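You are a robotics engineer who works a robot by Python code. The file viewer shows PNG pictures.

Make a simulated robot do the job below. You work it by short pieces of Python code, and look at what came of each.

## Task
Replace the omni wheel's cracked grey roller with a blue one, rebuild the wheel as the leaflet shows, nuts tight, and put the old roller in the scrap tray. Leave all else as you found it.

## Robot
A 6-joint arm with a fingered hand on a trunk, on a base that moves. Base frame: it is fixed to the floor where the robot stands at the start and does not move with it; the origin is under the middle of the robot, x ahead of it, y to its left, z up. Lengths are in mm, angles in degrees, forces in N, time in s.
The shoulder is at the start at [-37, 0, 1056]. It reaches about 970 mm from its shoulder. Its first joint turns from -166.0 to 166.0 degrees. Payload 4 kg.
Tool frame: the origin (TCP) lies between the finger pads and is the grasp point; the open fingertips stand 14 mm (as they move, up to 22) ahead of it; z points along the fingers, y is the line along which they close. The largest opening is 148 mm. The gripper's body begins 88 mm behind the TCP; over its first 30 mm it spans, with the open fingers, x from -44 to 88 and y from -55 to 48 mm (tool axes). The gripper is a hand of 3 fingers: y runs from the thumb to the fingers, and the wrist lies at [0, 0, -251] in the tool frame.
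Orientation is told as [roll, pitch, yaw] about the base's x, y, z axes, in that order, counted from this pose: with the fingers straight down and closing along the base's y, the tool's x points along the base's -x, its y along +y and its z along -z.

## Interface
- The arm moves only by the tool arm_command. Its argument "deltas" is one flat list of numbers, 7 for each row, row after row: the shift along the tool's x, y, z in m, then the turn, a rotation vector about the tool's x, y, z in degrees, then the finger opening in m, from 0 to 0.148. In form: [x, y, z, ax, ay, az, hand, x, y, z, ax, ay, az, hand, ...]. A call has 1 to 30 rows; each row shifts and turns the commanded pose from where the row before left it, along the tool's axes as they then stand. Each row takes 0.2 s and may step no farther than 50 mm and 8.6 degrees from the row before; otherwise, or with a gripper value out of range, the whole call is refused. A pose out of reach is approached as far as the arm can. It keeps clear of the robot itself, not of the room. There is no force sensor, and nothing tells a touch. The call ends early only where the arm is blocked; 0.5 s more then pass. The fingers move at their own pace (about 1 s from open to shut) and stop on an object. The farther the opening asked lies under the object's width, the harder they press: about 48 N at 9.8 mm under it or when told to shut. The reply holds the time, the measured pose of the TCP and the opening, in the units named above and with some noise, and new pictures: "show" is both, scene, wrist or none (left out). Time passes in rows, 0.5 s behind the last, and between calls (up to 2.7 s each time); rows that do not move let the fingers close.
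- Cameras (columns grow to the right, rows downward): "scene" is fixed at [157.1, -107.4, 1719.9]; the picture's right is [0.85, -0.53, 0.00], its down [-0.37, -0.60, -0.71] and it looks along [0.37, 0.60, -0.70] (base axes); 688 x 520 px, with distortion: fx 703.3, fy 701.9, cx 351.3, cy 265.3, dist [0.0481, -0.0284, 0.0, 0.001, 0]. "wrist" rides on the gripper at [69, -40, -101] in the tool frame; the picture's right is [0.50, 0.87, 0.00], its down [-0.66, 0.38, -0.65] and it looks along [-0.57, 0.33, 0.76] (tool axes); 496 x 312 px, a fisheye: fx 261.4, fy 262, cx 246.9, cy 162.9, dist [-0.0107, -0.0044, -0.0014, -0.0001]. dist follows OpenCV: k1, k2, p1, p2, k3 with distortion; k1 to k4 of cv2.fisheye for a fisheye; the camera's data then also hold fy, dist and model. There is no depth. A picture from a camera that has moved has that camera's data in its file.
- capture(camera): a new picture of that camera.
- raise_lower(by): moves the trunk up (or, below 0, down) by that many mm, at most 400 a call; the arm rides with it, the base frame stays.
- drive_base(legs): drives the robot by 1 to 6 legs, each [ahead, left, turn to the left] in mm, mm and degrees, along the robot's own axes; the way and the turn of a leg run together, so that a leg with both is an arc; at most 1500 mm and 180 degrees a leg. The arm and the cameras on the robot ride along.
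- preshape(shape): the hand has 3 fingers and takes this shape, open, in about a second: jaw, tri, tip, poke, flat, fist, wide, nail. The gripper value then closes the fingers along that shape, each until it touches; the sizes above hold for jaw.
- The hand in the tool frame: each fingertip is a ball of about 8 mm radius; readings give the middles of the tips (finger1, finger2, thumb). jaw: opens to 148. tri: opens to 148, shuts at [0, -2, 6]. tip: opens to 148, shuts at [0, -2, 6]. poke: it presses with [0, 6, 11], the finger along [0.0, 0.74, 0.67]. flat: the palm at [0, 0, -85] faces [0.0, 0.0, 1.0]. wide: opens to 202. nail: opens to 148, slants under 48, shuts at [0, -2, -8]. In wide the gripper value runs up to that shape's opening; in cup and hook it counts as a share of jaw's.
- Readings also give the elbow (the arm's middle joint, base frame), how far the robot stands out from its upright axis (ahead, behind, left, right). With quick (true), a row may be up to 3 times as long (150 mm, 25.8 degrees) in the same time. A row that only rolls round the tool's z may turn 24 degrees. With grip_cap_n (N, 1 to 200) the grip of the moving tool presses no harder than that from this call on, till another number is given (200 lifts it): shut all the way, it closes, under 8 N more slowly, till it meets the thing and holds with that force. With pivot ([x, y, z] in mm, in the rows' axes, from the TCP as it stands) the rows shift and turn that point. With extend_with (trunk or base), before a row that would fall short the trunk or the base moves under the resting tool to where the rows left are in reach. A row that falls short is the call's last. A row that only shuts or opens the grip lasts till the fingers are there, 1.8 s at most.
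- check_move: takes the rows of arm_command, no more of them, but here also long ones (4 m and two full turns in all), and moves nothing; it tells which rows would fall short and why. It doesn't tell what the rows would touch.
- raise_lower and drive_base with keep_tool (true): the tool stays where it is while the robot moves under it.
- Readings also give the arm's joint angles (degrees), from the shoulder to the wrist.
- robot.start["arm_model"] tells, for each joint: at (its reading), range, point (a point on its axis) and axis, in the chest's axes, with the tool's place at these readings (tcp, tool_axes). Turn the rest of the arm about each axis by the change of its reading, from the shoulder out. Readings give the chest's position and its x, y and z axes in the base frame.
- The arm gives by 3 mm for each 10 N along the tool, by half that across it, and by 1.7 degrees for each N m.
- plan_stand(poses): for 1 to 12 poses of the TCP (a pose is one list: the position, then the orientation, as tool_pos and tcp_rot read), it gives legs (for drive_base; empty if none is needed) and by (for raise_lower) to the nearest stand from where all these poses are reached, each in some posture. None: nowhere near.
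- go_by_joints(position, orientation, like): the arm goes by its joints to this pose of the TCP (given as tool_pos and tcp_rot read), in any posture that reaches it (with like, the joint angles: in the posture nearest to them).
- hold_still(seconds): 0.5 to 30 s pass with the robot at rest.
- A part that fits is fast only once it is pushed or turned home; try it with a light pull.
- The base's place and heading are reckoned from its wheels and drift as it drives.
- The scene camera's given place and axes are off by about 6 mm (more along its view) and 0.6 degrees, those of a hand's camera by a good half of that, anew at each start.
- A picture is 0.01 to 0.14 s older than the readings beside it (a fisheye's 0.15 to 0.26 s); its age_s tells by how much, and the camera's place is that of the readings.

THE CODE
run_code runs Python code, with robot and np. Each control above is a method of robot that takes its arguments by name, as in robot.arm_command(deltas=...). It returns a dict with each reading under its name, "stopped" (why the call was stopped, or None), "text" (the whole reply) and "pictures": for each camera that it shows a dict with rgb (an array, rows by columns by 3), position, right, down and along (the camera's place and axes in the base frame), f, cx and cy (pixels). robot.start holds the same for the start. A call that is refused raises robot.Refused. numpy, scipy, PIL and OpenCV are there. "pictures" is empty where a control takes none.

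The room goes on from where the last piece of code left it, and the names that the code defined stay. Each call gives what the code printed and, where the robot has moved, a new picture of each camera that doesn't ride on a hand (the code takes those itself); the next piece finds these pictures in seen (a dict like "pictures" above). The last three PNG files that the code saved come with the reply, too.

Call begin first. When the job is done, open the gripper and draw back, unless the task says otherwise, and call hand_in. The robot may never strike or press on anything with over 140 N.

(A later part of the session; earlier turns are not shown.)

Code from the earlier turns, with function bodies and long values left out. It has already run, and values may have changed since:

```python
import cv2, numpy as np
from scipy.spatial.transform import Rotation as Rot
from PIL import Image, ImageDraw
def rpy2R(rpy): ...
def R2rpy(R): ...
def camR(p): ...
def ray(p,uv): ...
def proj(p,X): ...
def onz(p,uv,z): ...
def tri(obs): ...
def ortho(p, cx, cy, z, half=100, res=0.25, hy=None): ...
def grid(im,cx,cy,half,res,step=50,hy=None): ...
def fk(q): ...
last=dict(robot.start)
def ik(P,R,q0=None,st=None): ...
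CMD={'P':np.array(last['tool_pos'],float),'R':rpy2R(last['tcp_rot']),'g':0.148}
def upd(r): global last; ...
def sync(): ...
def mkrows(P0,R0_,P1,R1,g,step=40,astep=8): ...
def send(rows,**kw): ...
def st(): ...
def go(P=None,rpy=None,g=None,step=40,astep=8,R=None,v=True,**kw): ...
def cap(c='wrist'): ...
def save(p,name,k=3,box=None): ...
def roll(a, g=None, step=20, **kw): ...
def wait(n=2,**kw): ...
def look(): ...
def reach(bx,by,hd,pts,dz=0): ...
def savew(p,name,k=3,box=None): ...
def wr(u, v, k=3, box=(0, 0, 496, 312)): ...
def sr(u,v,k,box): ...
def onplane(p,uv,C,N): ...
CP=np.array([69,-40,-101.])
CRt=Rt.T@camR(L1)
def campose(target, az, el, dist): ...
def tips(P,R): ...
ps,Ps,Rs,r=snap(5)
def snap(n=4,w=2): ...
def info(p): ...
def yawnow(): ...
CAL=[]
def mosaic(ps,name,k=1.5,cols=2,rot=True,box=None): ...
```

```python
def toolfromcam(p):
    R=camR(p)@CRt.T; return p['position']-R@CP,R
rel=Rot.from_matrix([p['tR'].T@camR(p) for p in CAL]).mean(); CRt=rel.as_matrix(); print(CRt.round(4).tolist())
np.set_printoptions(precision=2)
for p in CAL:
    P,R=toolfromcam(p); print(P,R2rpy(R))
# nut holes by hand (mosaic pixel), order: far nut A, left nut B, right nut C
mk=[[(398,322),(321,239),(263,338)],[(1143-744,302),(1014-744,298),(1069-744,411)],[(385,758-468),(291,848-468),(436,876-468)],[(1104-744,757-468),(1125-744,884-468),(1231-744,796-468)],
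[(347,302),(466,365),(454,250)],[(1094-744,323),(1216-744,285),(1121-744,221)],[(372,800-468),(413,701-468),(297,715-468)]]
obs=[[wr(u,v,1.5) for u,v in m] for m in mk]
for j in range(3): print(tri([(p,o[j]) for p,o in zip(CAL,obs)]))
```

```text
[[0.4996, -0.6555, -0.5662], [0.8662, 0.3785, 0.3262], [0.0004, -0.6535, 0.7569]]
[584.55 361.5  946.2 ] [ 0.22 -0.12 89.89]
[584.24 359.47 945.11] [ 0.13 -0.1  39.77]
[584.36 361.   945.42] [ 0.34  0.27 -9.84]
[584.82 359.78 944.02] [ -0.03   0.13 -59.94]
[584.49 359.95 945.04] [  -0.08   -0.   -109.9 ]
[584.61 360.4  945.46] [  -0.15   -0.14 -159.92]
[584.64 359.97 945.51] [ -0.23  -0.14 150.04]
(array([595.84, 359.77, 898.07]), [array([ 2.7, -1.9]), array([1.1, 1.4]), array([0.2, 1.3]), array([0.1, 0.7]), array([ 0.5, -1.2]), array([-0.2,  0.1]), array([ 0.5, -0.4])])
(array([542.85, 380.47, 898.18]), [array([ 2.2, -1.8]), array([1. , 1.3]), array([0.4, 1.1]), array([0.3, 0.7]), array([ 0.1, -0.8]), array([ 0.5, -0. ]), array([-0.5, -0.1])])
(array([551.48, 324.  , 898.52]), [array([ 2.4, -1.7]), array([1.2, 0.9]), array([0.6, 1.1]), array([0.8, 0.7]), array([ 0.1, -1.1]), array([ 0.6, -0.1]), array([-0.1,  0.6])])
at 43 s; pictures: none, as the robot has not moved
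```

```python
roll(200); go([585,360,1000],[0,0,-10],v=False)
SH={}
ims=[]
for s in ['jaw','tri','tip','nail']:
    r=upd(robot.preshape(shape=s)); CMD['g']=0.148
    for g in [148,100,60,40,25,10,0]:
        go(g=g,v=False); wait(1)
        print(s,g,last['grip_width'],last['fingertips'])
        if g in(40,10): ims.append(snap(1,0))
mosaic(ims[:4],'a.png'); mosaic(ims[4:],'b.png')
```

```text
jaw 148 147.9 [[71.2, 41.2, 5.9], [-70.8, 40.7, 6.5], [0.1, -82.3, 6.3]]
jaw 100 98.7 [[49.6, 29.6, 5.3], [-50.1, 28.7, 5.3], [-0.8, -58.2, 5.5]]
jaw 60 58.9 [[32.1, 19.2, 6.1], [-31.4, 18.7, 6.3], [-0.2, -38.1, 5.9]]
jaw 40 39.5 [[23.9, 13.2, 5.7], [-24.6, 14.0, 6.1], [-0.5, -28.4, 6.3]]
jaw 25 25.0 [[16.2, 10.1, 6.1], [-16.5, 10.7, 6.1], [0.0, -20.7, 5.8]]
jaw 10 9.8 [[10.9, 6.1, 5.3], [-10.7, 5.7, 6.4], [0.4, -12.8, 5.4]]
jaw 0 0.1 [[4.5, 3.6, 5.4], [-5.0, 4.3, 5.0], [0.4, -3.7, 4.6]]
tri 148 146.6 [[71.8, 41.0, 5.9], [-71.5, 41.6, 6.1], [0.3, -82.4, 6.2]]
tri 100 98.1 [[49.1, 29.3, 6.4], [-50.0, 29.1, 6.4], [-0.1, -57.5, 5.9]]
tri 60 59.2 [[33.3, 20.1, 5.5], [-32.5, 19.5, 5.7], [0.1, -37.7, 5.7]]
tri 40 39.1 [[24.0, 13.8, 6.4], [-24.3, 14.0, 5.7], [-0.2, -27.6, 6.3]]
tri 25 23.2 [[17.8, 10.0, 6.4], [-16.9, 9.6, 5.4], [0.0, -19.9, 5.4]]
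tri 10 10.7 [[11.2, 6.1, 5.6], [-11.8, 6.6, 6.1], [-0.3, -13.9, 5.2]]
tri 0 0.1 [[4.6, 4.2, 4.7], [-4.9, 3.1, 6.1], [0.1, -4.0, 3.6]]
tip 148 147.8 [[71.1, 40.5, 6.7], [-70.8, 40.9, 5.8], [-0.1, -81.6, 6.1]]
tip 100 98.7 [[49.9, 28.6, 5.6], [-50.8, 29.5, 5.9], [-0.3, -57.9, 5.8]]
tip 60 59.0 [[32.1, 19.2, 6.1], [-32.0, 18.7, 5.9], [-0.1, -38.8, 6.6]]
tip 40 39.9 [[24.1, 13.6, 6.5], [-24.1, 13.8, 6.2], [-0.2, -28.0, 5.7]]
tip 25 24.1 [[17.1, 10.0, 6.2], [-16.6, 10.0, 6.5], [0.3, -20.9, 5.4]]
tip 10 10.0 [[11.2, 6.6, 6.4], [-11.1, 7.0, 6.4], [-0.3, -13.1, 6.9]]
tip 0 0.0 [[4.2, 3.5, 5.4], [-5.6, 4.0, 5.9], [-0.4, -4.3, 3.9]]
nail 148 147.0 [[71.3, 40.6, 6.4], [-70.4, 41.4, 6.6], [0.1, -82.3, 5.5]]
nail 100 97.0 [[49.5, 28.5, 5.1], [-49.6, 29.0, 6.5], [-0.2, -58.2, 5.8]]
nail 60 59.1 [[33.2, 20.0, -1.6], [-32.3, 19.2, -0.9], [-0.1, -36.8, -1.8]]
nail 40 40.3 [[23.8, 13.7, -8.8], [-23.8, 13.5, -8.1], [0.3, -28.1, -7.9]]
nail 25 24.6 [[17.1, 10.2, -9.0], [-18.5, 9.9, -8.8], [0.2, -20.1, -8.0]]
nail 10 9.6 [[11.4, 5.7, -8.3], [-10.5, 6.9, -8.6], [0.6, -12.9, -8.4]]
nail 0 0.1 [[5.0, 3.2, -10.0], [-4.7, 4.6, -9.3], [-0.4, -4.8, -9.0]]
at 93 s; pictures: scene, a.png, b.png
```

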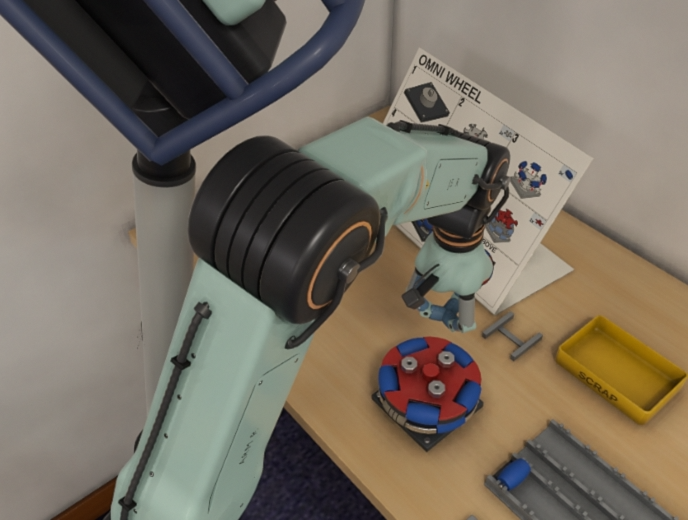

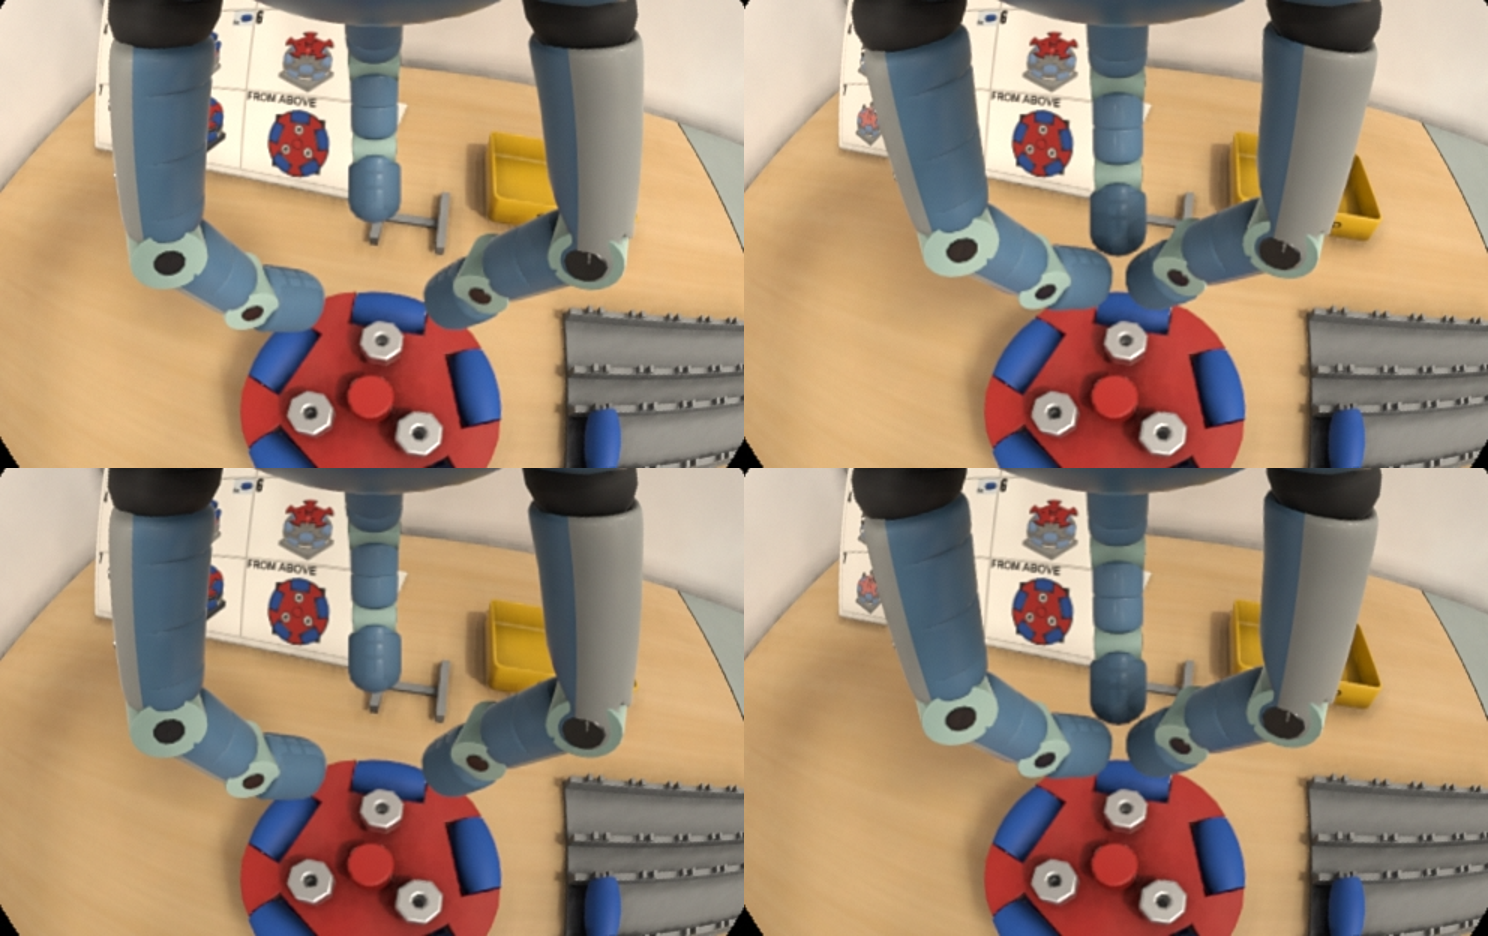

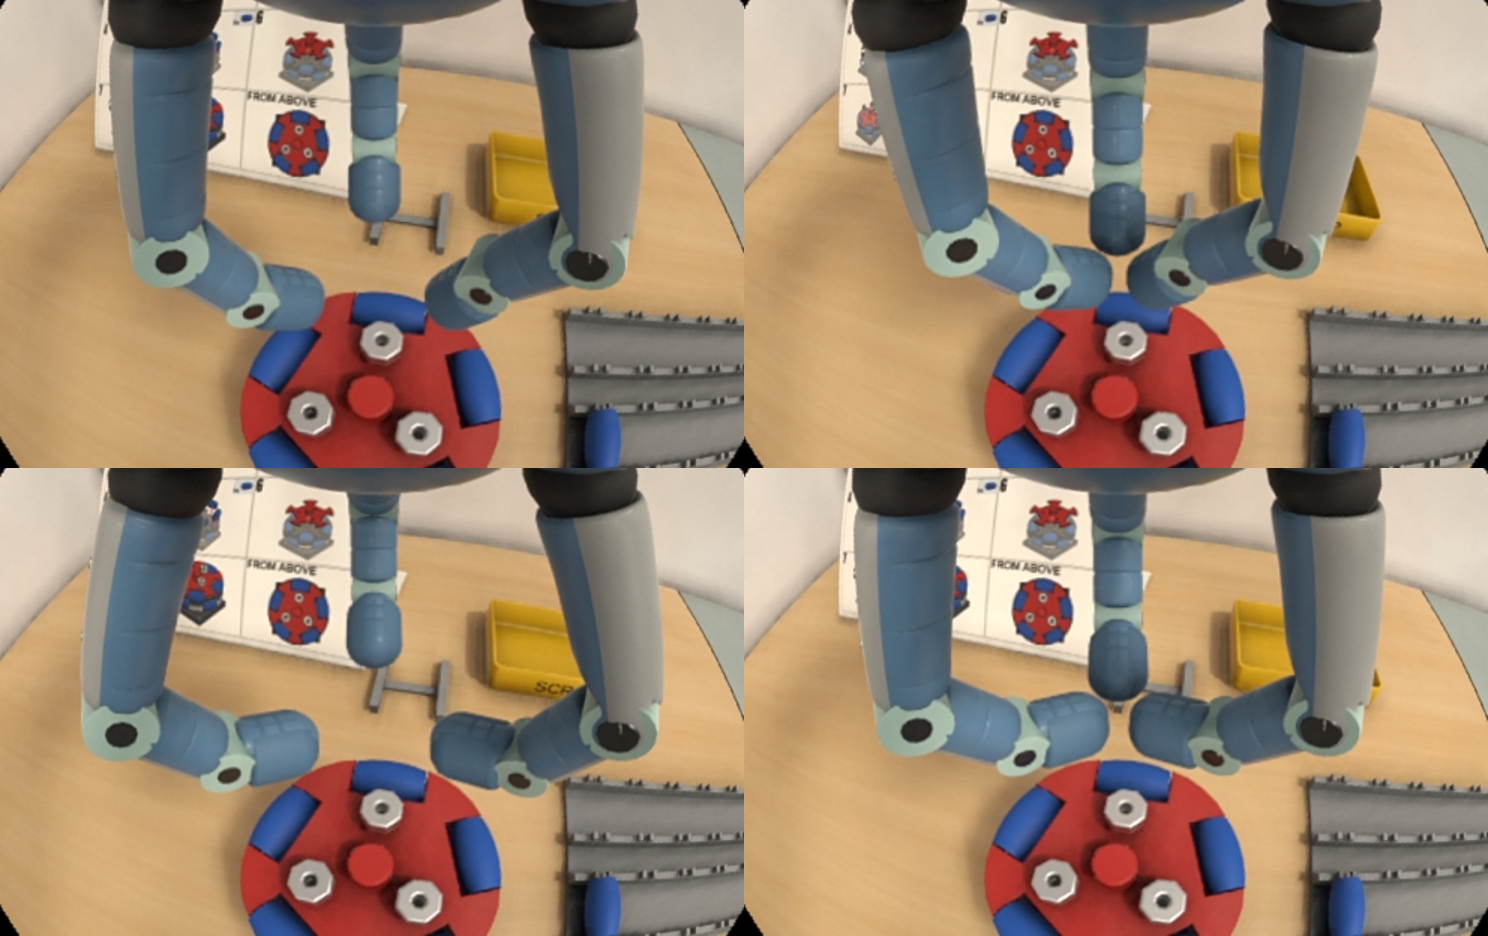

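```python
upd(robot.preshape(shape='jaw')); CMD['g']=0.148
WC=np.array([563.4,354.7,880])
for az in [-110,-60,70,110,160]:
    P,R=campose(WC+[0,0,10],az,22,225); q,e=ik(P,R,q0=[-50,10,0,110,0,50,-np.clip(az+40,-150,150)]); print(az,P,R2rpy(R),q,round(e,1),tips(P,R)[:3].round(0).tolist())
```

```text
-110 [594.91 440.62 920.9 ] [  14.42  -23.31 -142.96] [-70.12  38.76   0.    81.87 -24.02  81.04  96.65] 0.0 [[673.0, 448.0, 897.0], [569.0, 370.0, 953.0], [540.0, 497.0, 897.0]]
-60 [517.83 434.07 920.9 ] [ 14.42 -23.31 -92.96] [-81.57  22.74   0.   114.86 -43.06  58.92  76.78] 0.0 [[562.0, 499.0, 897.0], [556.0, 369.0, 953.0], [439.0, 428.0, 897.0]]
70 [531.89 268.78 920.9 ] [ 14.42 -23.31  37.04] [ -26.44    4.63    0.    132.38   40.37   35.17 -172.  ] 0.9 [[454.0, 261.0, 897.0], [558.0, 340.0, 953.0], [587.0, 213.0, 897.0]]
110 [594.5  268.63 920.9 ] [ 14.42 -23.31  77.04] [ -34.12   20.16    0.    103.93   13.66   58.71 -172.  ] 39.3 [[539.0, 213.0, 897.0], [569.0, 340.0, 953.0], [673.0, 261.0, 897.0]]
160 [649.32 323.19 920.9 ] [ 14.42 -23.31 127.04] [ -52.97   31.25    0.     87.98  -11.47   69.15 -172.  ] 120.0 [[657.0, 245.0, 897.0], [578.0, 349.0, 953.0], [705.0, 378.0, 897.0]]
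at 94 s; pictures: scene
```

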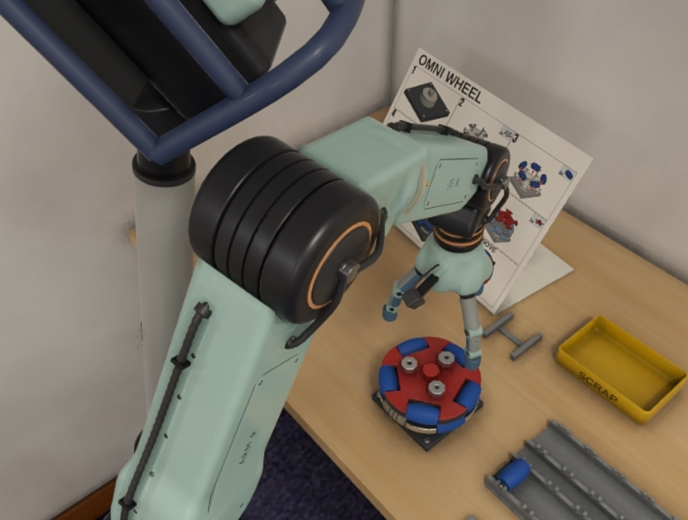

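```python
def rpy_now():
    e=R2rpy(CMD['R']); q=last['joint angles']; y0=-(q[0]+q[6])-120
    e[2]+=360*np.round((y0-e[2])/360); return e
def gol(P=None,rpy=None,g=None,step=40,astep=8,v=False,**kw):
    # straight line, orientation interpolated in rpy with unwrapped yaw
    P0=CMD['P'].copy(); e0=rpy_now(); P1=P0 if P is None else np.array(P,float); e1=e0 if rpy is None else np.array(rpy,float)
    g=CMD['g'] if g is None else g/1000
    n=int(max(1,np.ceil(np.linalg.norm(P1-P0)/step-1e-6),np.ceil(np.linalg.norm(e1-e0)/astep-1e-6)))
    rows=[];Pp=P0;Rp=CMD['R']
    for i in range(1,n+1):
        Pi=P0+(P1-P0)*i/n; Ri=rpy2R(e0+(e1-e0)*i/n)
        rows.append(list(Rp.T@(Pi-Pp)/1000)+list(np.degrees(Rot.from_matrix(Rp.T@Ri).as_rotvec()))+[g]); Pp,Rp=Pi,Ri
    r=send(rows,**kw)
    if v: st()
    return r
def wrapyaw(y,lo=-240): return (y-lo)%360+lo
SV=[]
for az in [60,-60,-120]:
    P,R=campose(WC+[0,0,5],az,22,225); e=R2rpy(R); e[2]=wrapyaw(e[2])
    gol([P[0],P[1],1000],e); gol(P,e); p=snap(); SV.append(p); info(p)
    gol([P[0],P[1],1000],e)
for i,p in enumerate(SV): savew(p,'abc'[i]+'.png',5,(110,50,385,250))
```

```text
pos [516.9 276.  916.5] [ 14.5 -23.5  26.8] err [-0.55  0.45  0.6 ] camoff [  69.32  -40.43 -100.16] camrot [0.01, 0.0, 0.14]
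pos [ 520.1  386.7 1001.9] [ 14.4 -23.4 -58.5] err [  2.27 -47.37  86.  ] camoff [  70.87  -39.5  -101.77] camrot [-0.05, 0.04, 0.04]
pos [519.8 385.9 999.6] [ 14.4 -23.3 -59. ] err [-89.55 -47.95  83.7 ] camoff [  69.63  -40.59 -103.1 ] camrot [0.0, -0.19, -0.1]
at 105 s; pictures: scene, a.png, b.png, c.png
```

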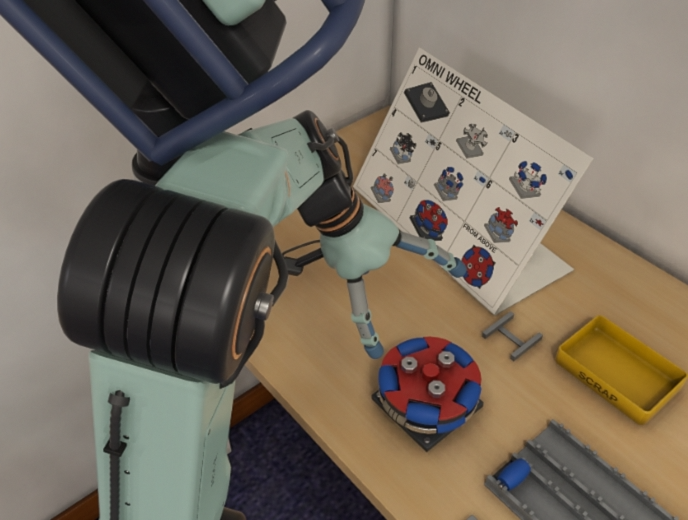

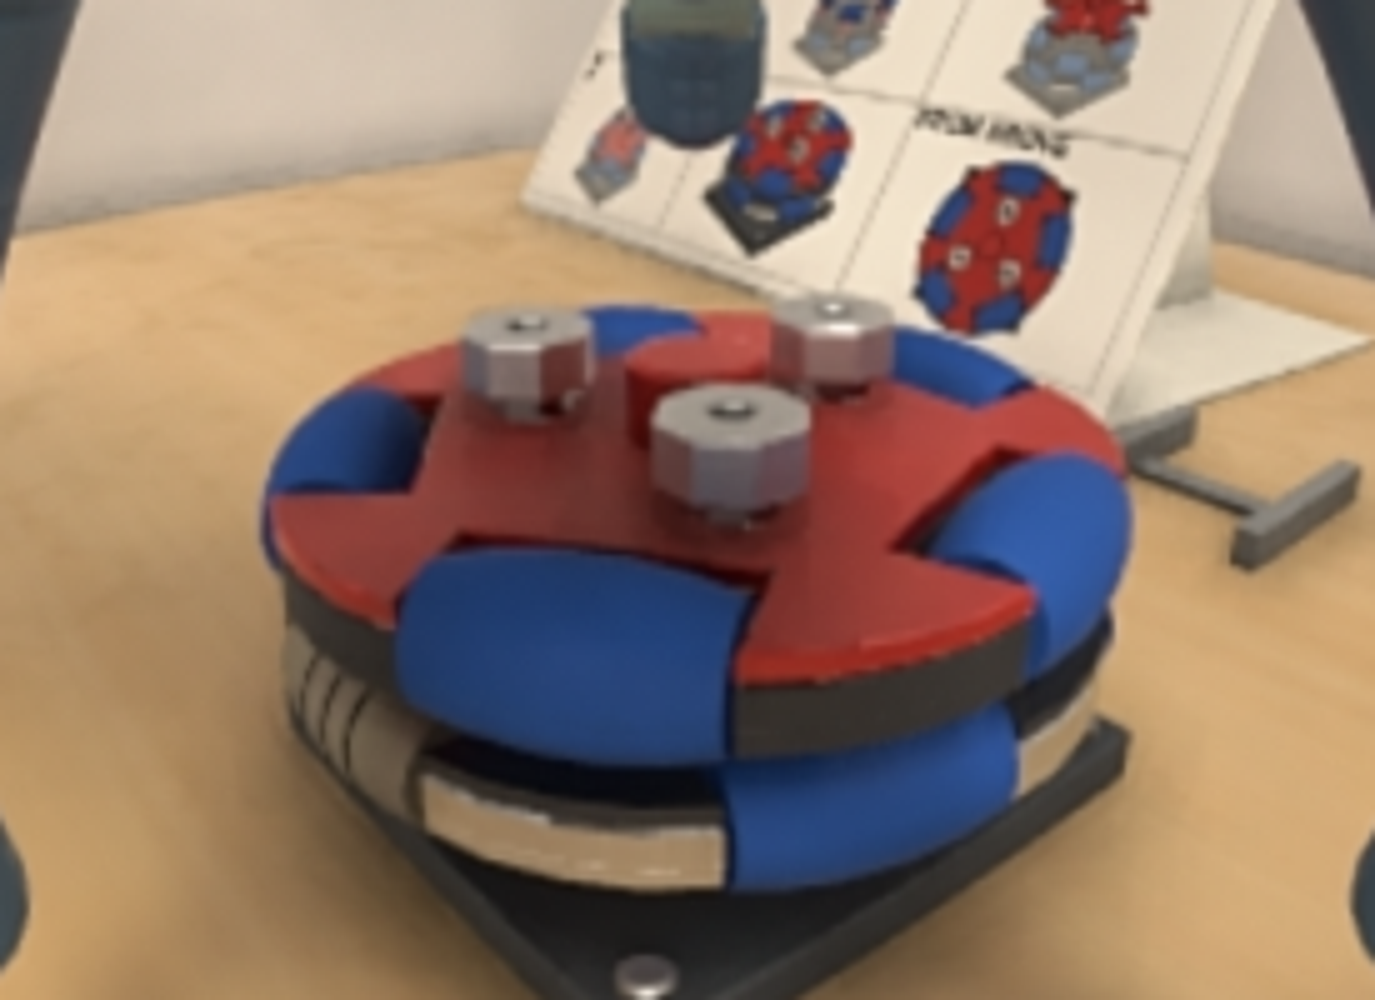

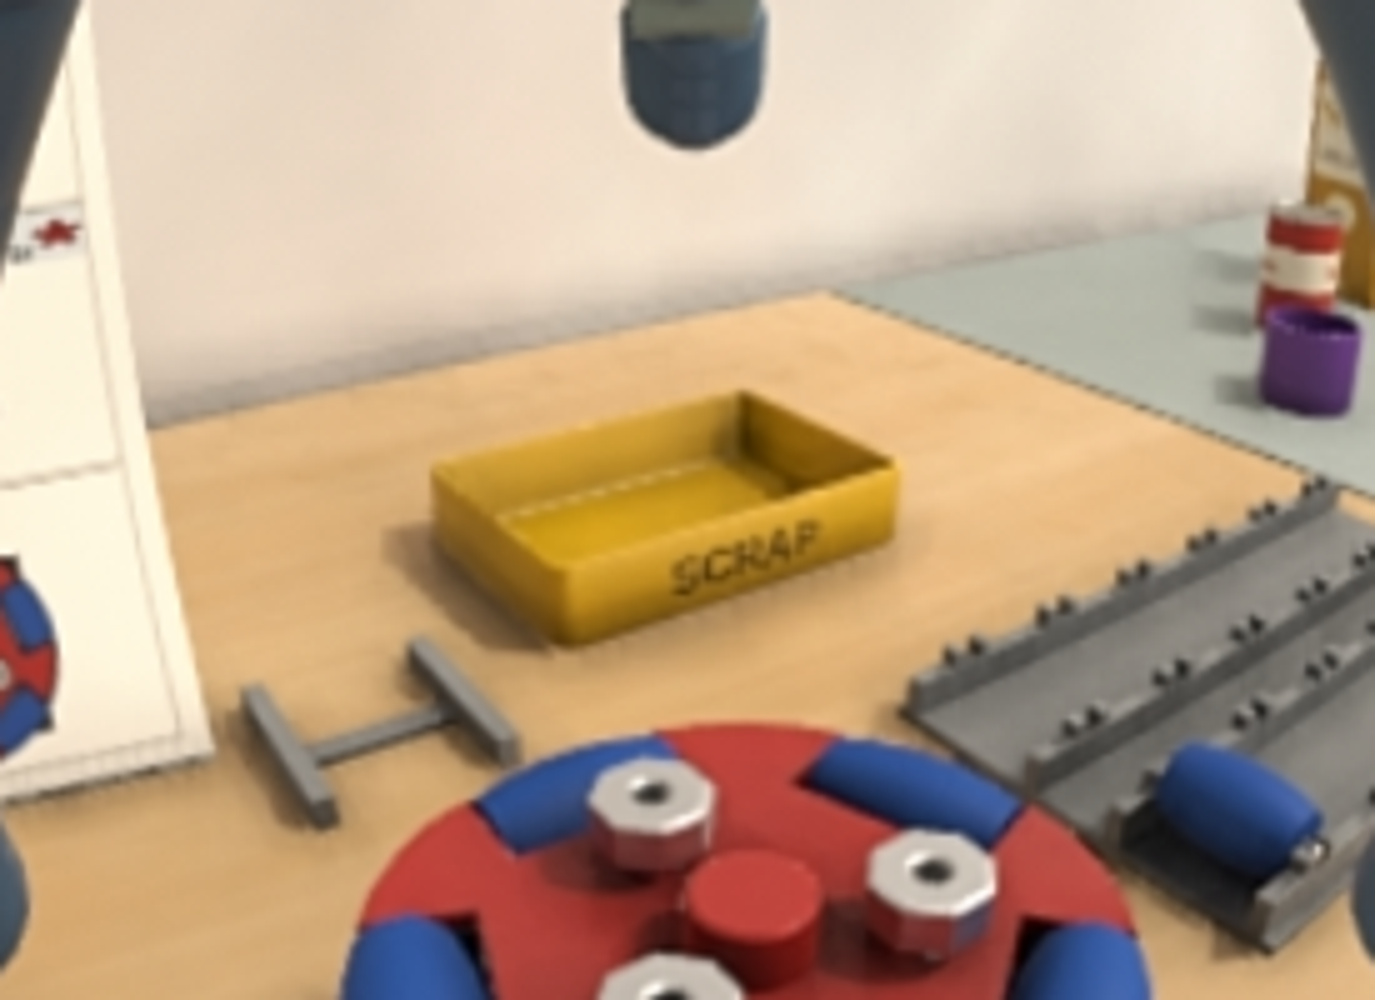

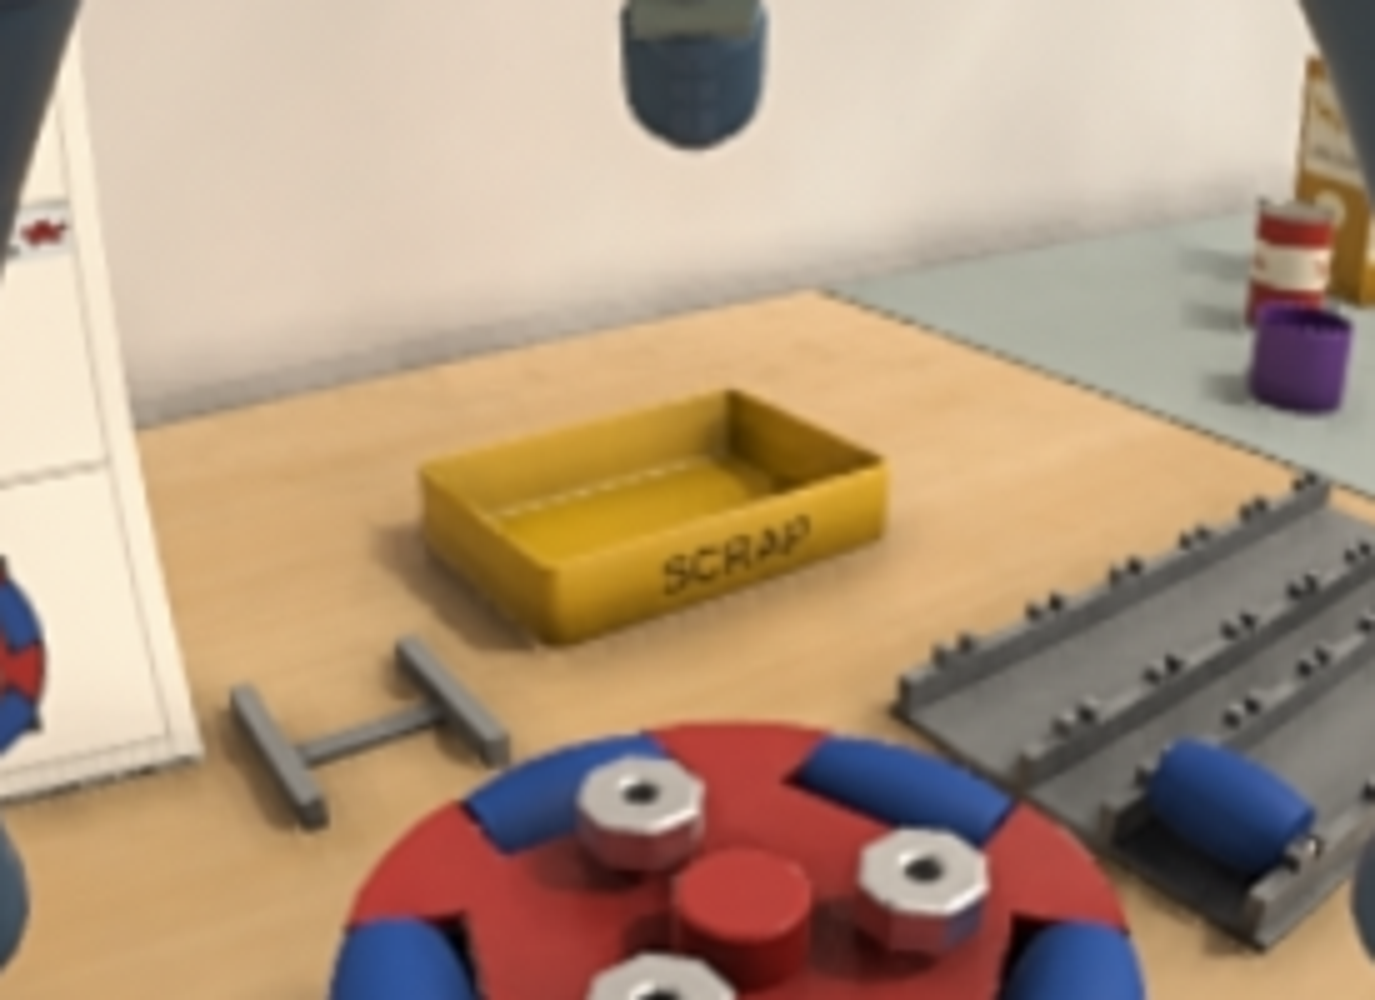

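```python
print(last['text']); print(last.keys())
sync()
class Short(Exception): pass
def send(rows,tol=8,**kw):
    r=None
    for i in range(0,len(rows),30):
        ch=rows[i:i+30]
        r=upd(robot.arm_command(deltas=[float(x) for row in ch for x in row],**kw))
        for row in ch:
            CMD['P']=CMD['P']+CMD['R']@np.array(row[:3])*1000
            CMD['R']=CMD['R']@Rot.from_rotvec(np.radians(row[3:6])).as_matrix(); CMD['g']=row[6]
        e=np.linalg.norm(np.array(r['tool_pos'])-CMD['P']); ea=np.degrees(Rot.from_matrix(rpy2R(r['tcp_rot']).T@CMD['R']).magnitude())
        head=r['text'].split('time:')[0].strip()
        if head: print('MSG',head)
        if r['stopped'] or e>tol or ea>6 or 'short' in r['text']:
            print('STOPPED',r['stopped'],e,ea); print(r['text']); print('cmd',CMD['P'],R2rpy(CMD['R'])); sync(); raise Short()
    return r
rows=mkrows(CMD['P'],CMD['R'],np.array([520,430,1000.]),rpy2R([14.4,-23.3,-90]),0.148)
print(robot.check_move(deltas=[float(x) for r_ in rows for x in r_])['text'])
```

```text
time: 105.2
tool_pos: [519.9, 387.0, 1063.3]
tcp_rot: [14.4, -23.4, -58.9]
grip_width: 146.9
shape: jaw
fingertips: [[70.5, 40.9, 5.9], [-71.3, 41.1, 4.7], [0.1, -81.6, 6.2]]
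joint angles: [-80.2, -3.5, 0.0, 122.2, -43.3, 58.2, 34.1]
elbow: [217.0, 192.8, 1426.6]
out of reach, approached as far as the arm can: row 3 (row 3: the arm would meet the robot's body; short by 22.0 mm and 0.0 degrees)
joints allow a turn about the tool's z of: [130.0, -200.0]
trunk travel left (down, up): [-208.0, 109.0]
robot x, y, heading: [178.5, 196.4, -34.0]
stands out: [263.0, 307.0, 426.0, 260.0]
chest position: [123.4, 235.3, 1060.3]
chest axes: [[0.8141, -0.5534, -0.1759], [0.5622, 0.827, 0.0001], [0.1454, -0.0989, 0.9844]]
dict_keys(['stopped', 'text', 'time', 'tool_pos', 'tcp_rot', 'grip_width', 'shape', 'fingertips', 'joint angles', 'elbow', 'out of reach, approached as far as the arm can', "joints allow a turn about the tool's z of", 'trunk travel left (down, up)', 'robot x, y, heading', 'stands out', 'chest position', 'chest axes', 'pictures'])
would fall short: row 1, 2, 3, 4 (row 1: the arm would meet the robot's body; short by 19.0 mm and 8.0 degrees; no clear posture reaches the last pose from here; it does with the base 0.0 mm ahead and 100.0 to the left; it does with the tool turned by [0.0, 28.0, -12.0] degrees about the base axes; with extend_with the robot looks for a place from which the rows are in reach)
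fingertips at the last pose, as now bent (base frame): [[561.0, 498.0, 976.0], [561.0, 367.0, 1032.0], [442.0, 421.0, 976.0]]
at 105 s; pictures: scene
```

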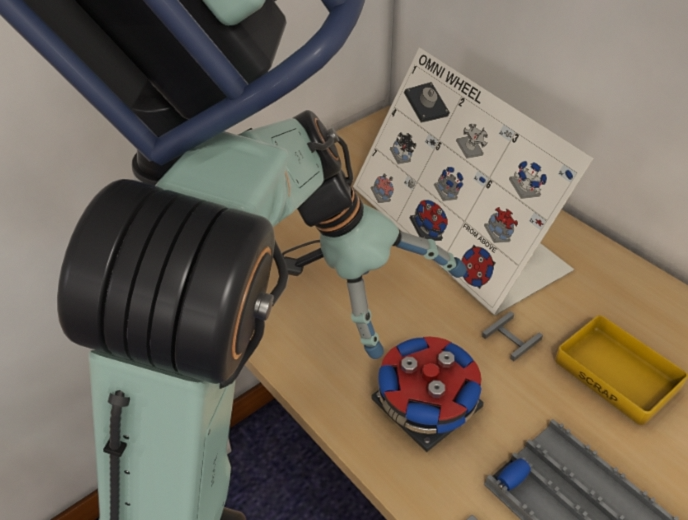

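```python
def rpy_now():
    e=R2rpy(CMD['R']); q=last['joint angles']; y0=-(q[0]+q[6])-88+last['robot x, y, heading'][2]
    e[2]+=360*np.round((y0-e[2])/360); return e
gol([520,200,1060],[0,0,-60]); gol([500,0,1060],[0,0,-80],v=True)
r=upd(robot.drive_base(legs=[[10,12,0],[0,0,39]])); print(r['text']); wait(3); sync(); print(rpy_now())
```

```text
t 108.4 pos [500.4, -0.1, 1058.3] rot [0.2, 0.3, -80.2] w 146.9 err [ 0.4 -0.1 -1.7] q [-2.5, -2.5, 0.0, 107.7, -0.1, 64.8, -41.5]
time: 110.9
tool_pos: [569.2, 251.0, 1058.6]
tcp_rot: [0.1, 0.0, -41.3]
grip_width: 146.9
shape: jaw
fingertips: [[70.5, 40.9, 5.9], [-71.3, 41.1, 4.7], [0.1, -81.6, 6.2]]
joint angles: [-2.8, -2.6, 0.0, 107.8, -0.5, 64.7, -41.2]
elbow: [241.0, 200.7, 1425.1]
trunk travel left (down, up): [-208.0, 109.0]
robot x, y, heading: [194.4, 202.7, 4.6]
stands out: [468.0, 307.0, 338.0, 260.0]
chest position: [126.6, 197.0, 1061.6]
chest axes: [[0.9812, 0.0795, -0.1759], [-0.0807, 0.9967, 0.0], [0.1753, 0.0142, 0.9844]]
STOPPED None 259.9128700160884 38.70044671063814
time: 111.5
tool_pos: [569.3, 250.5, 1058.6]
tcp_rot: [0.2, 0.1, -41.3]
grip_width: 146.9
shape: jaw
fingertips: [[70.5, 40.9, 5.9], [-71.3, 41.1, 4.7], [0.1, -81.6, 6.2]]
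joint angles: [-2.7, -2.6, 0.0, 107.8, -0.4, 64.7, -41.2]
elbow: [241.0, 200.7, 1425.1]
joints allow a turn about the tool's z of: [210.0, -130.0]
trunk travel left (down, up): [-208.0, 109.0]
robot x, y, heading: [194.4, 202.7, 4.6]
stands out: [468.0, 307.0, 338.0, 260.0]
chest position: [126.6, 197.1, 1061.6]
chest axes: [[0.9813, 0.0782, -0.1759], [-0.0794, 0.9968, 0.0], [0.1754, 0.014, 0.9844]]
cmd [ 500.   -0. 1060.] [  0.   0. -80.]
Traceback (most recent call last):
  File "code24", line 6, in <module>
    r=upd(robot.drive_base(legs=[[10,12,0],[0,0,39]])); print(r['text']); wait(3); sync(); print(rpy_now())
                                                                          ~~~~^^^
  File "code8", line 2, in wait
    def wait(n=2,**kw): return send([[0,0,0,0,0,0,CMD['g']]]*n,**kw)
                               ~~~~^^^^^^^^^^^^^^^^^^^^^^^^^^^^^^^^^
  File "code23", line 17, in send
    print('STOPPED',r['stopped'],e,ea); print(r['text']); print('cmd',CMD['P'],R2rpy(CMD['R'])); sync(); raise Short()
                                                                                                         ^^^^^^^^^^^^^
Short
at 112 s; pictures: scene
```

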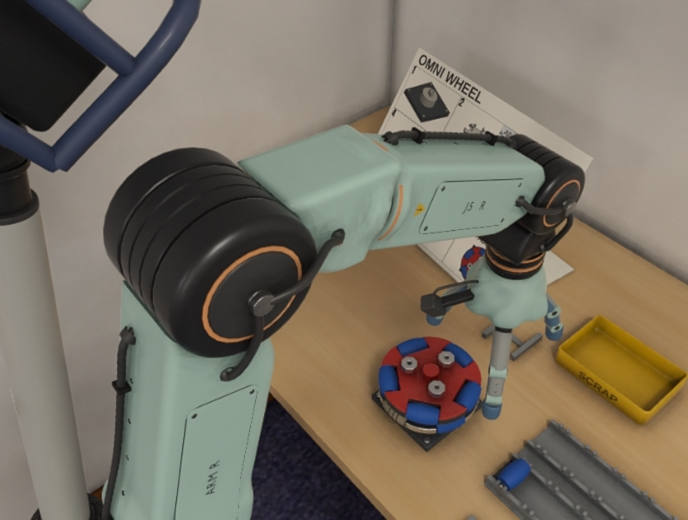

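```python
CAL=[]
gol([565,355,1000],[0,0,-40]); gol([565,355,950],[0,0,-40]); roll(130)
for i in range(8):
    p=snap(); CAL.append(p); info(p)
    if i<7: roll(-45)
gol([565,355,1000])
SV=[]
for az in [-175,-110,-45,60]:
    P,R=campose(WC+[0,0,5],az,22,225); e=R2rpy(R); e[2]=wrapyaw(e[2])
    gol([P[0],P[1],1000],e); gol(P,e); p=snap(); SV.append(p); info(p)
    gol([P[0],P[1],1000],e)
for i,p in enumerate(SV[:3]): savew(p,'abc'[i]+'.png',5,(110,50,385,250))
```

```text
pos [564.1 355.  949. ] [ 0.1  0.  89.8] err [-0.9  0.  -1. ] camoff [  68.77  -38.36 -101.77] camrot [-0.03, 0.12, 0.02]
pos [564.2 354.9 949.1] [-0.  -0.1 45.1] err [-0.8 -0.1 -0.9] camoff [  68.98  -38.7  -100.22] camrot [0.03, 0.06, -0.08]
pos [564.3 354.9 949.1] [-0.1 -0.1 -0. ] err [-0.7 -0.1 -0.9] camoff [  69.82  -40.48 -100.85] camrot [-0.12, -0.08, -0.06]
pos [564.2 354.8 949.1] [  0.   -0.2 -45. ] err [-0.8 -0.2 -0.9] camoff [  68.87  -40.94 -100.84] camrot [0.06, -0.05, -0.09]
pos [565.  355.1 950.3] [ -0.1  -0.2 -89.9] err [0.  0.1 0.3] camoff [  69.12  -40.56 -101.17] camrot [0.08, -0.05, 0.1]
pos [565.1 355.  950.2] [  -0.1   -0.3 -135.1] err [0.1 0.  0.2] camoff [  67.85  -41.02 -100.19] camrot [-0.22, -0.05, 0.05]
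pos [564.2 355.2 948.2] [  0.3   0.  179.8] err [-0.8  0.2 -1.8] camoff [  67.96  -39.31 -101.71] camrot [-0.17, -0.03, -0.15]
pos [564.3 353.8 949. ] [  0.3  -0.2 135. ] err [-0.7 -1.2 -1. ] camoff [  67.81  -40.48 -102.05] camrot [-0.04, 0.15, 0.16]
pos [655.5 363.1 915.1] [ 14.7 -23.2 151.9] err [ 0.91  0.64 -0.8 ] camoff [ 67.92 -38.51 -99.81] camrot [-0.01, -0.07, 0.08]
pos [593.5 439.4 914.9] [  14.6  -23.2 -143. ] err [-1.41 -1.22 -1.  ] camoff [  68.77  -39.06 -101.23] camrot [-0.08, -0.07, 0.05]
pos [498.4 420.6 915.4] [ 14.5 -23.4 -78. ] err [-0.44  1.03 -0.5 ] camoff [  67.05  -41.65 -100.73] camrot [-0.08, -0.07, -0.04]
pos [516.4 274.9 919.5] [ 14.2 -22.7  26.8] err [-1.05 -0.65  3.6 ] camoff [  69.59  -38.42 -100.47] camrot [0.07, 0.06, -0.04]
at 147 s; pictures: scene, a.png, b.png, c.png
```

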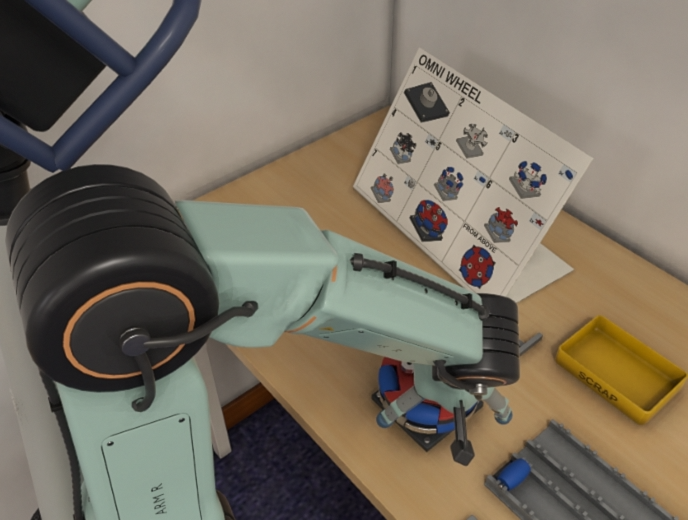

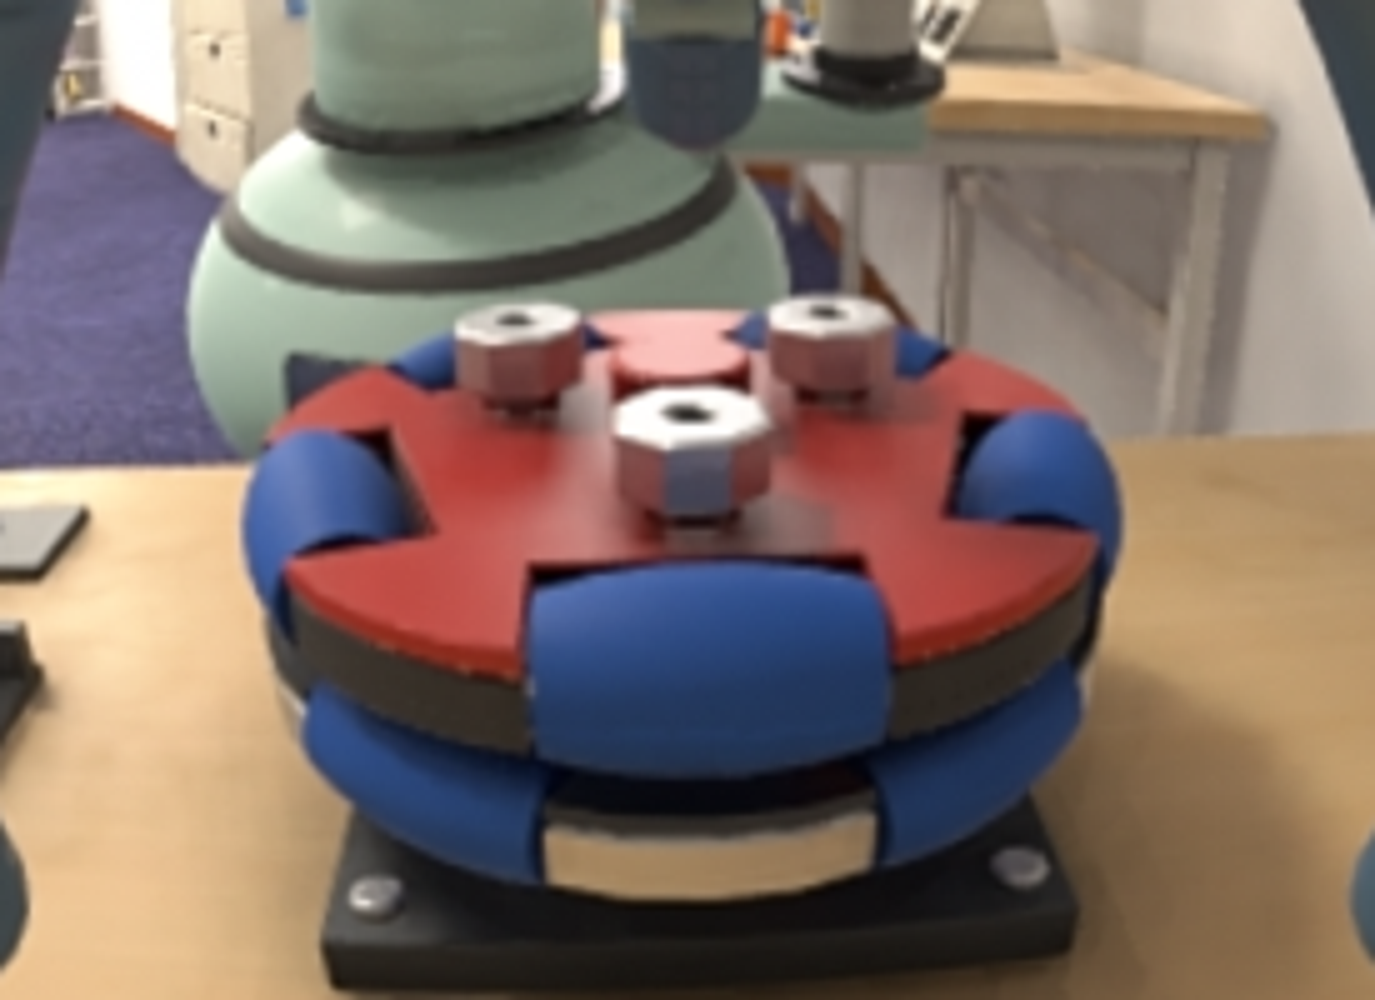

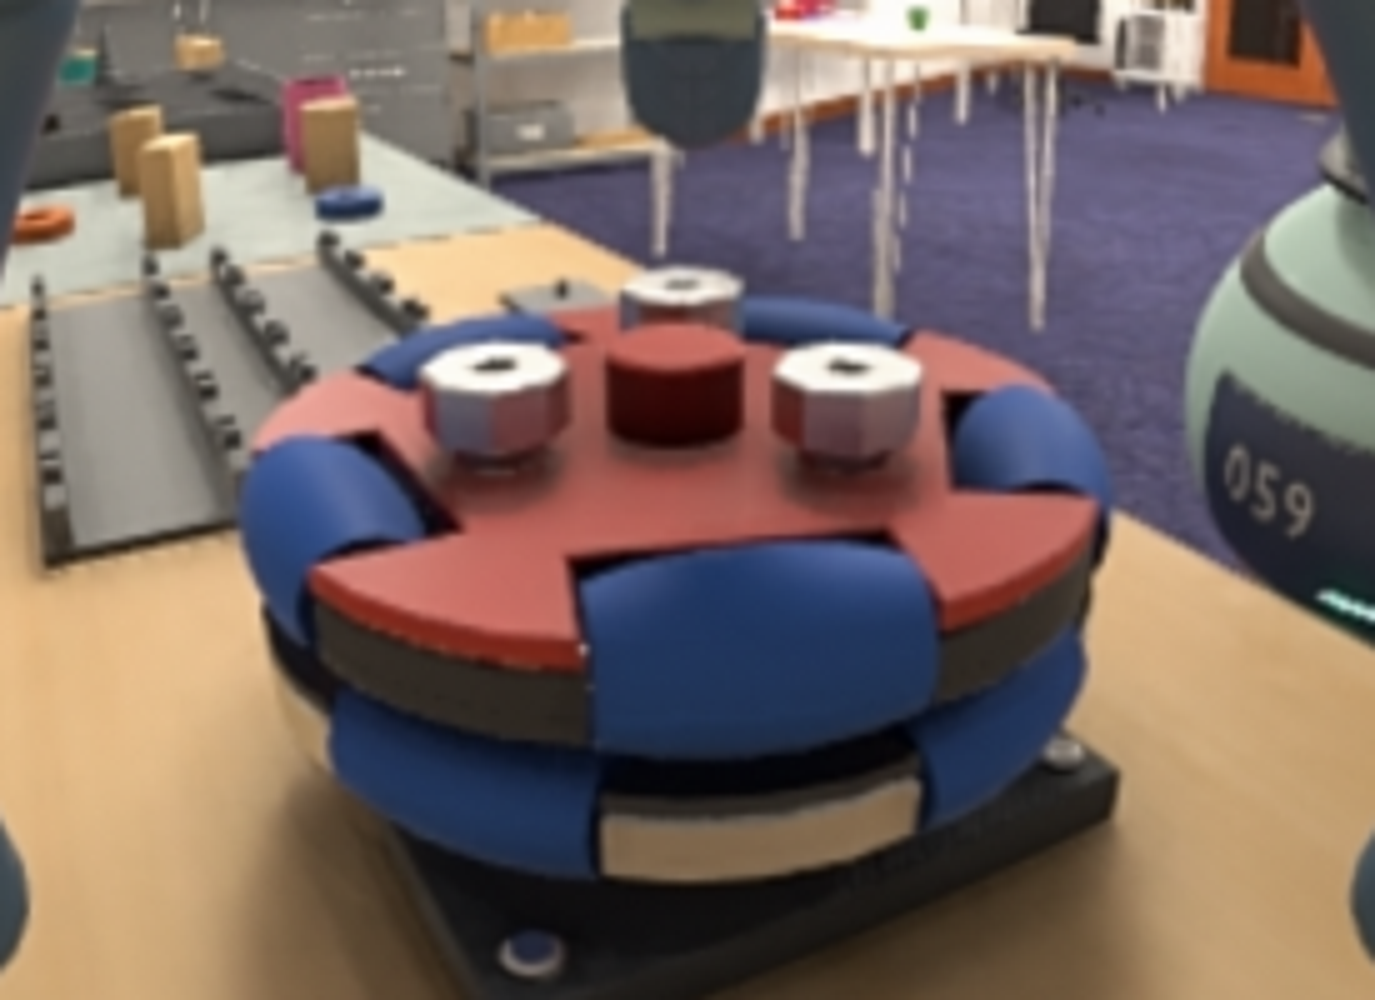

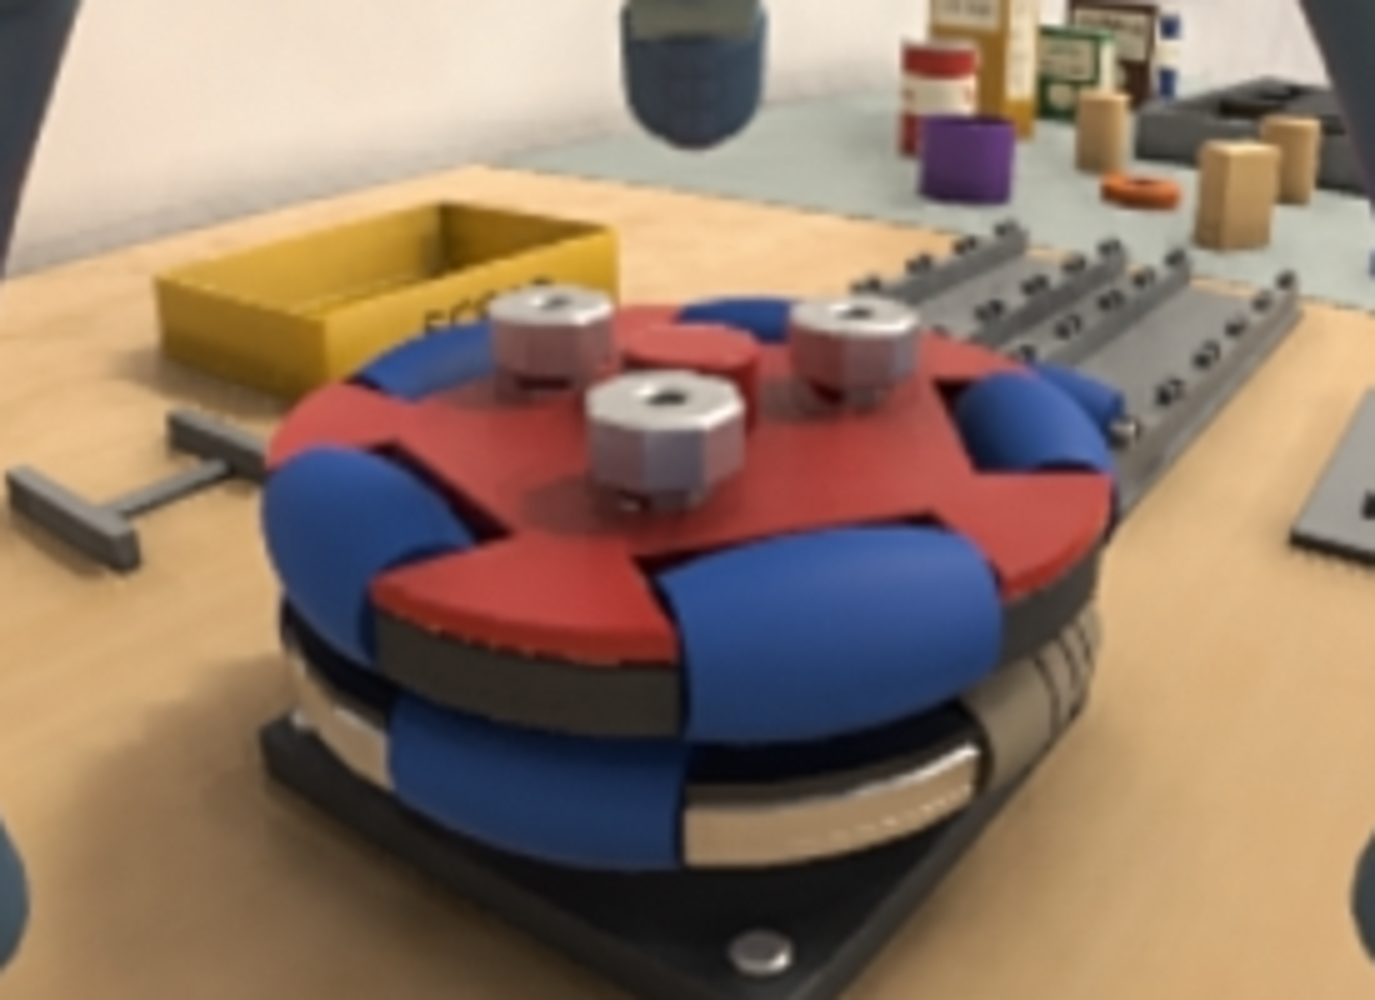

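```python
def mk(p,mode='mix'):
    return p
def orth(p,c,z,half=90,res=0.25): return ortho(p,c[0],c[1],z,half,res)
def tile(ims,name,cols=2):
    ims=[I if isinstance(I,Image.Image) else Image.fromarray(I) for I in ims]
    w,h=ims[0].size; M=Image.new('RGB',(w*cols,h*((len(ims)+cols-1)//cols)))
    for i,I in enumerate(ims): M.paste(I,((i%cols)*w,(i//cols)*h))
    M.save(name)
B5=(110,50,385,250)
print('nutA',tri([(SV[0],wr(687,412,5,B5)),(SV[1],wr(492,364,5,B5)),(SV[2],wr(560,301,5,B5))]))
print('nutB',tri([(SV[0],wr(825,314,5,B5)),(SV[1],wr(847,366,5,B5)),(SV[2],wr(667,396,5,B5))]))
print('nutC',tri([(SV[0],wr(516,319,5,B5)),(SV[1],wr(682,285,5,B5)),(SV[2],wr(856,313,5,B5))]))
print('knob',tri([(SV[0],wr(679,358,5,B5)),(SV[1],wr(675,347,5,B5)),(SV[2],wr(688,344,5,B5))]))
print('corner',tri([(SV[0],wr(864,553,5,B5)),(SV[1],wr(381,430,5,B5))]))
print('corner',tri([(SV[1],wr(893,530,5,B5)),(SV[2],wr(398,440,5,B5))]))
print('screw',tri([(SV[0],wr(1020,865,5,B5)),(SV[1],wr(531,950,5,B5))]))
print('screw',tri([(SV[1],wr(1062,750,5,B5)),(SV[2],wr(760,950,5,B5))]))
tile([grid(orth(CAL[i],(565,355),876),565,355,90,0.25,20) for i in (0,2,4,6)],'a.png')
```

```text
nutA (array([595.72, 355.67, 901.98]), [array([2.4, 1.4]), array([-1.1, -0.6]), array([ 1.9, -0.6])])
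nutB (array([544.5 , 376.74, 902.01]), [array([1.2, 1.3]), array([-0.3, -0.8]), array([ 1.3, -0.8])])
nutC (array([551.98, 322.17, 901.9 ]), [array([1., 1.]), array([-0.6, -0.4]), array([ 0.9, -0.5])])
knob (array([564.44, 352.35, 899.86]), [array([1.2, 1.5]), array([-0.3, -0.8]), array([ 1. , -0.7])])
corner (array([620.02, 380.45, 897.94]), [array([2.4, 9. ]), array([ 2.7, -8. ])])
corner (array([558.43, 415.41, 898.69]), [array([1.6, 6. ]), array([ 1.8, -5.5])])
screw (array([609.03, 411.17, 831.28]), [array([0.6, 1.2]), array([ 0.7, -1.3])])
screw (array([505.94, 394.84, 831.07]), [array([0.1, 0.3]), array([ 0.2, -0.4])])
at 147 s; pictures: a.png
```

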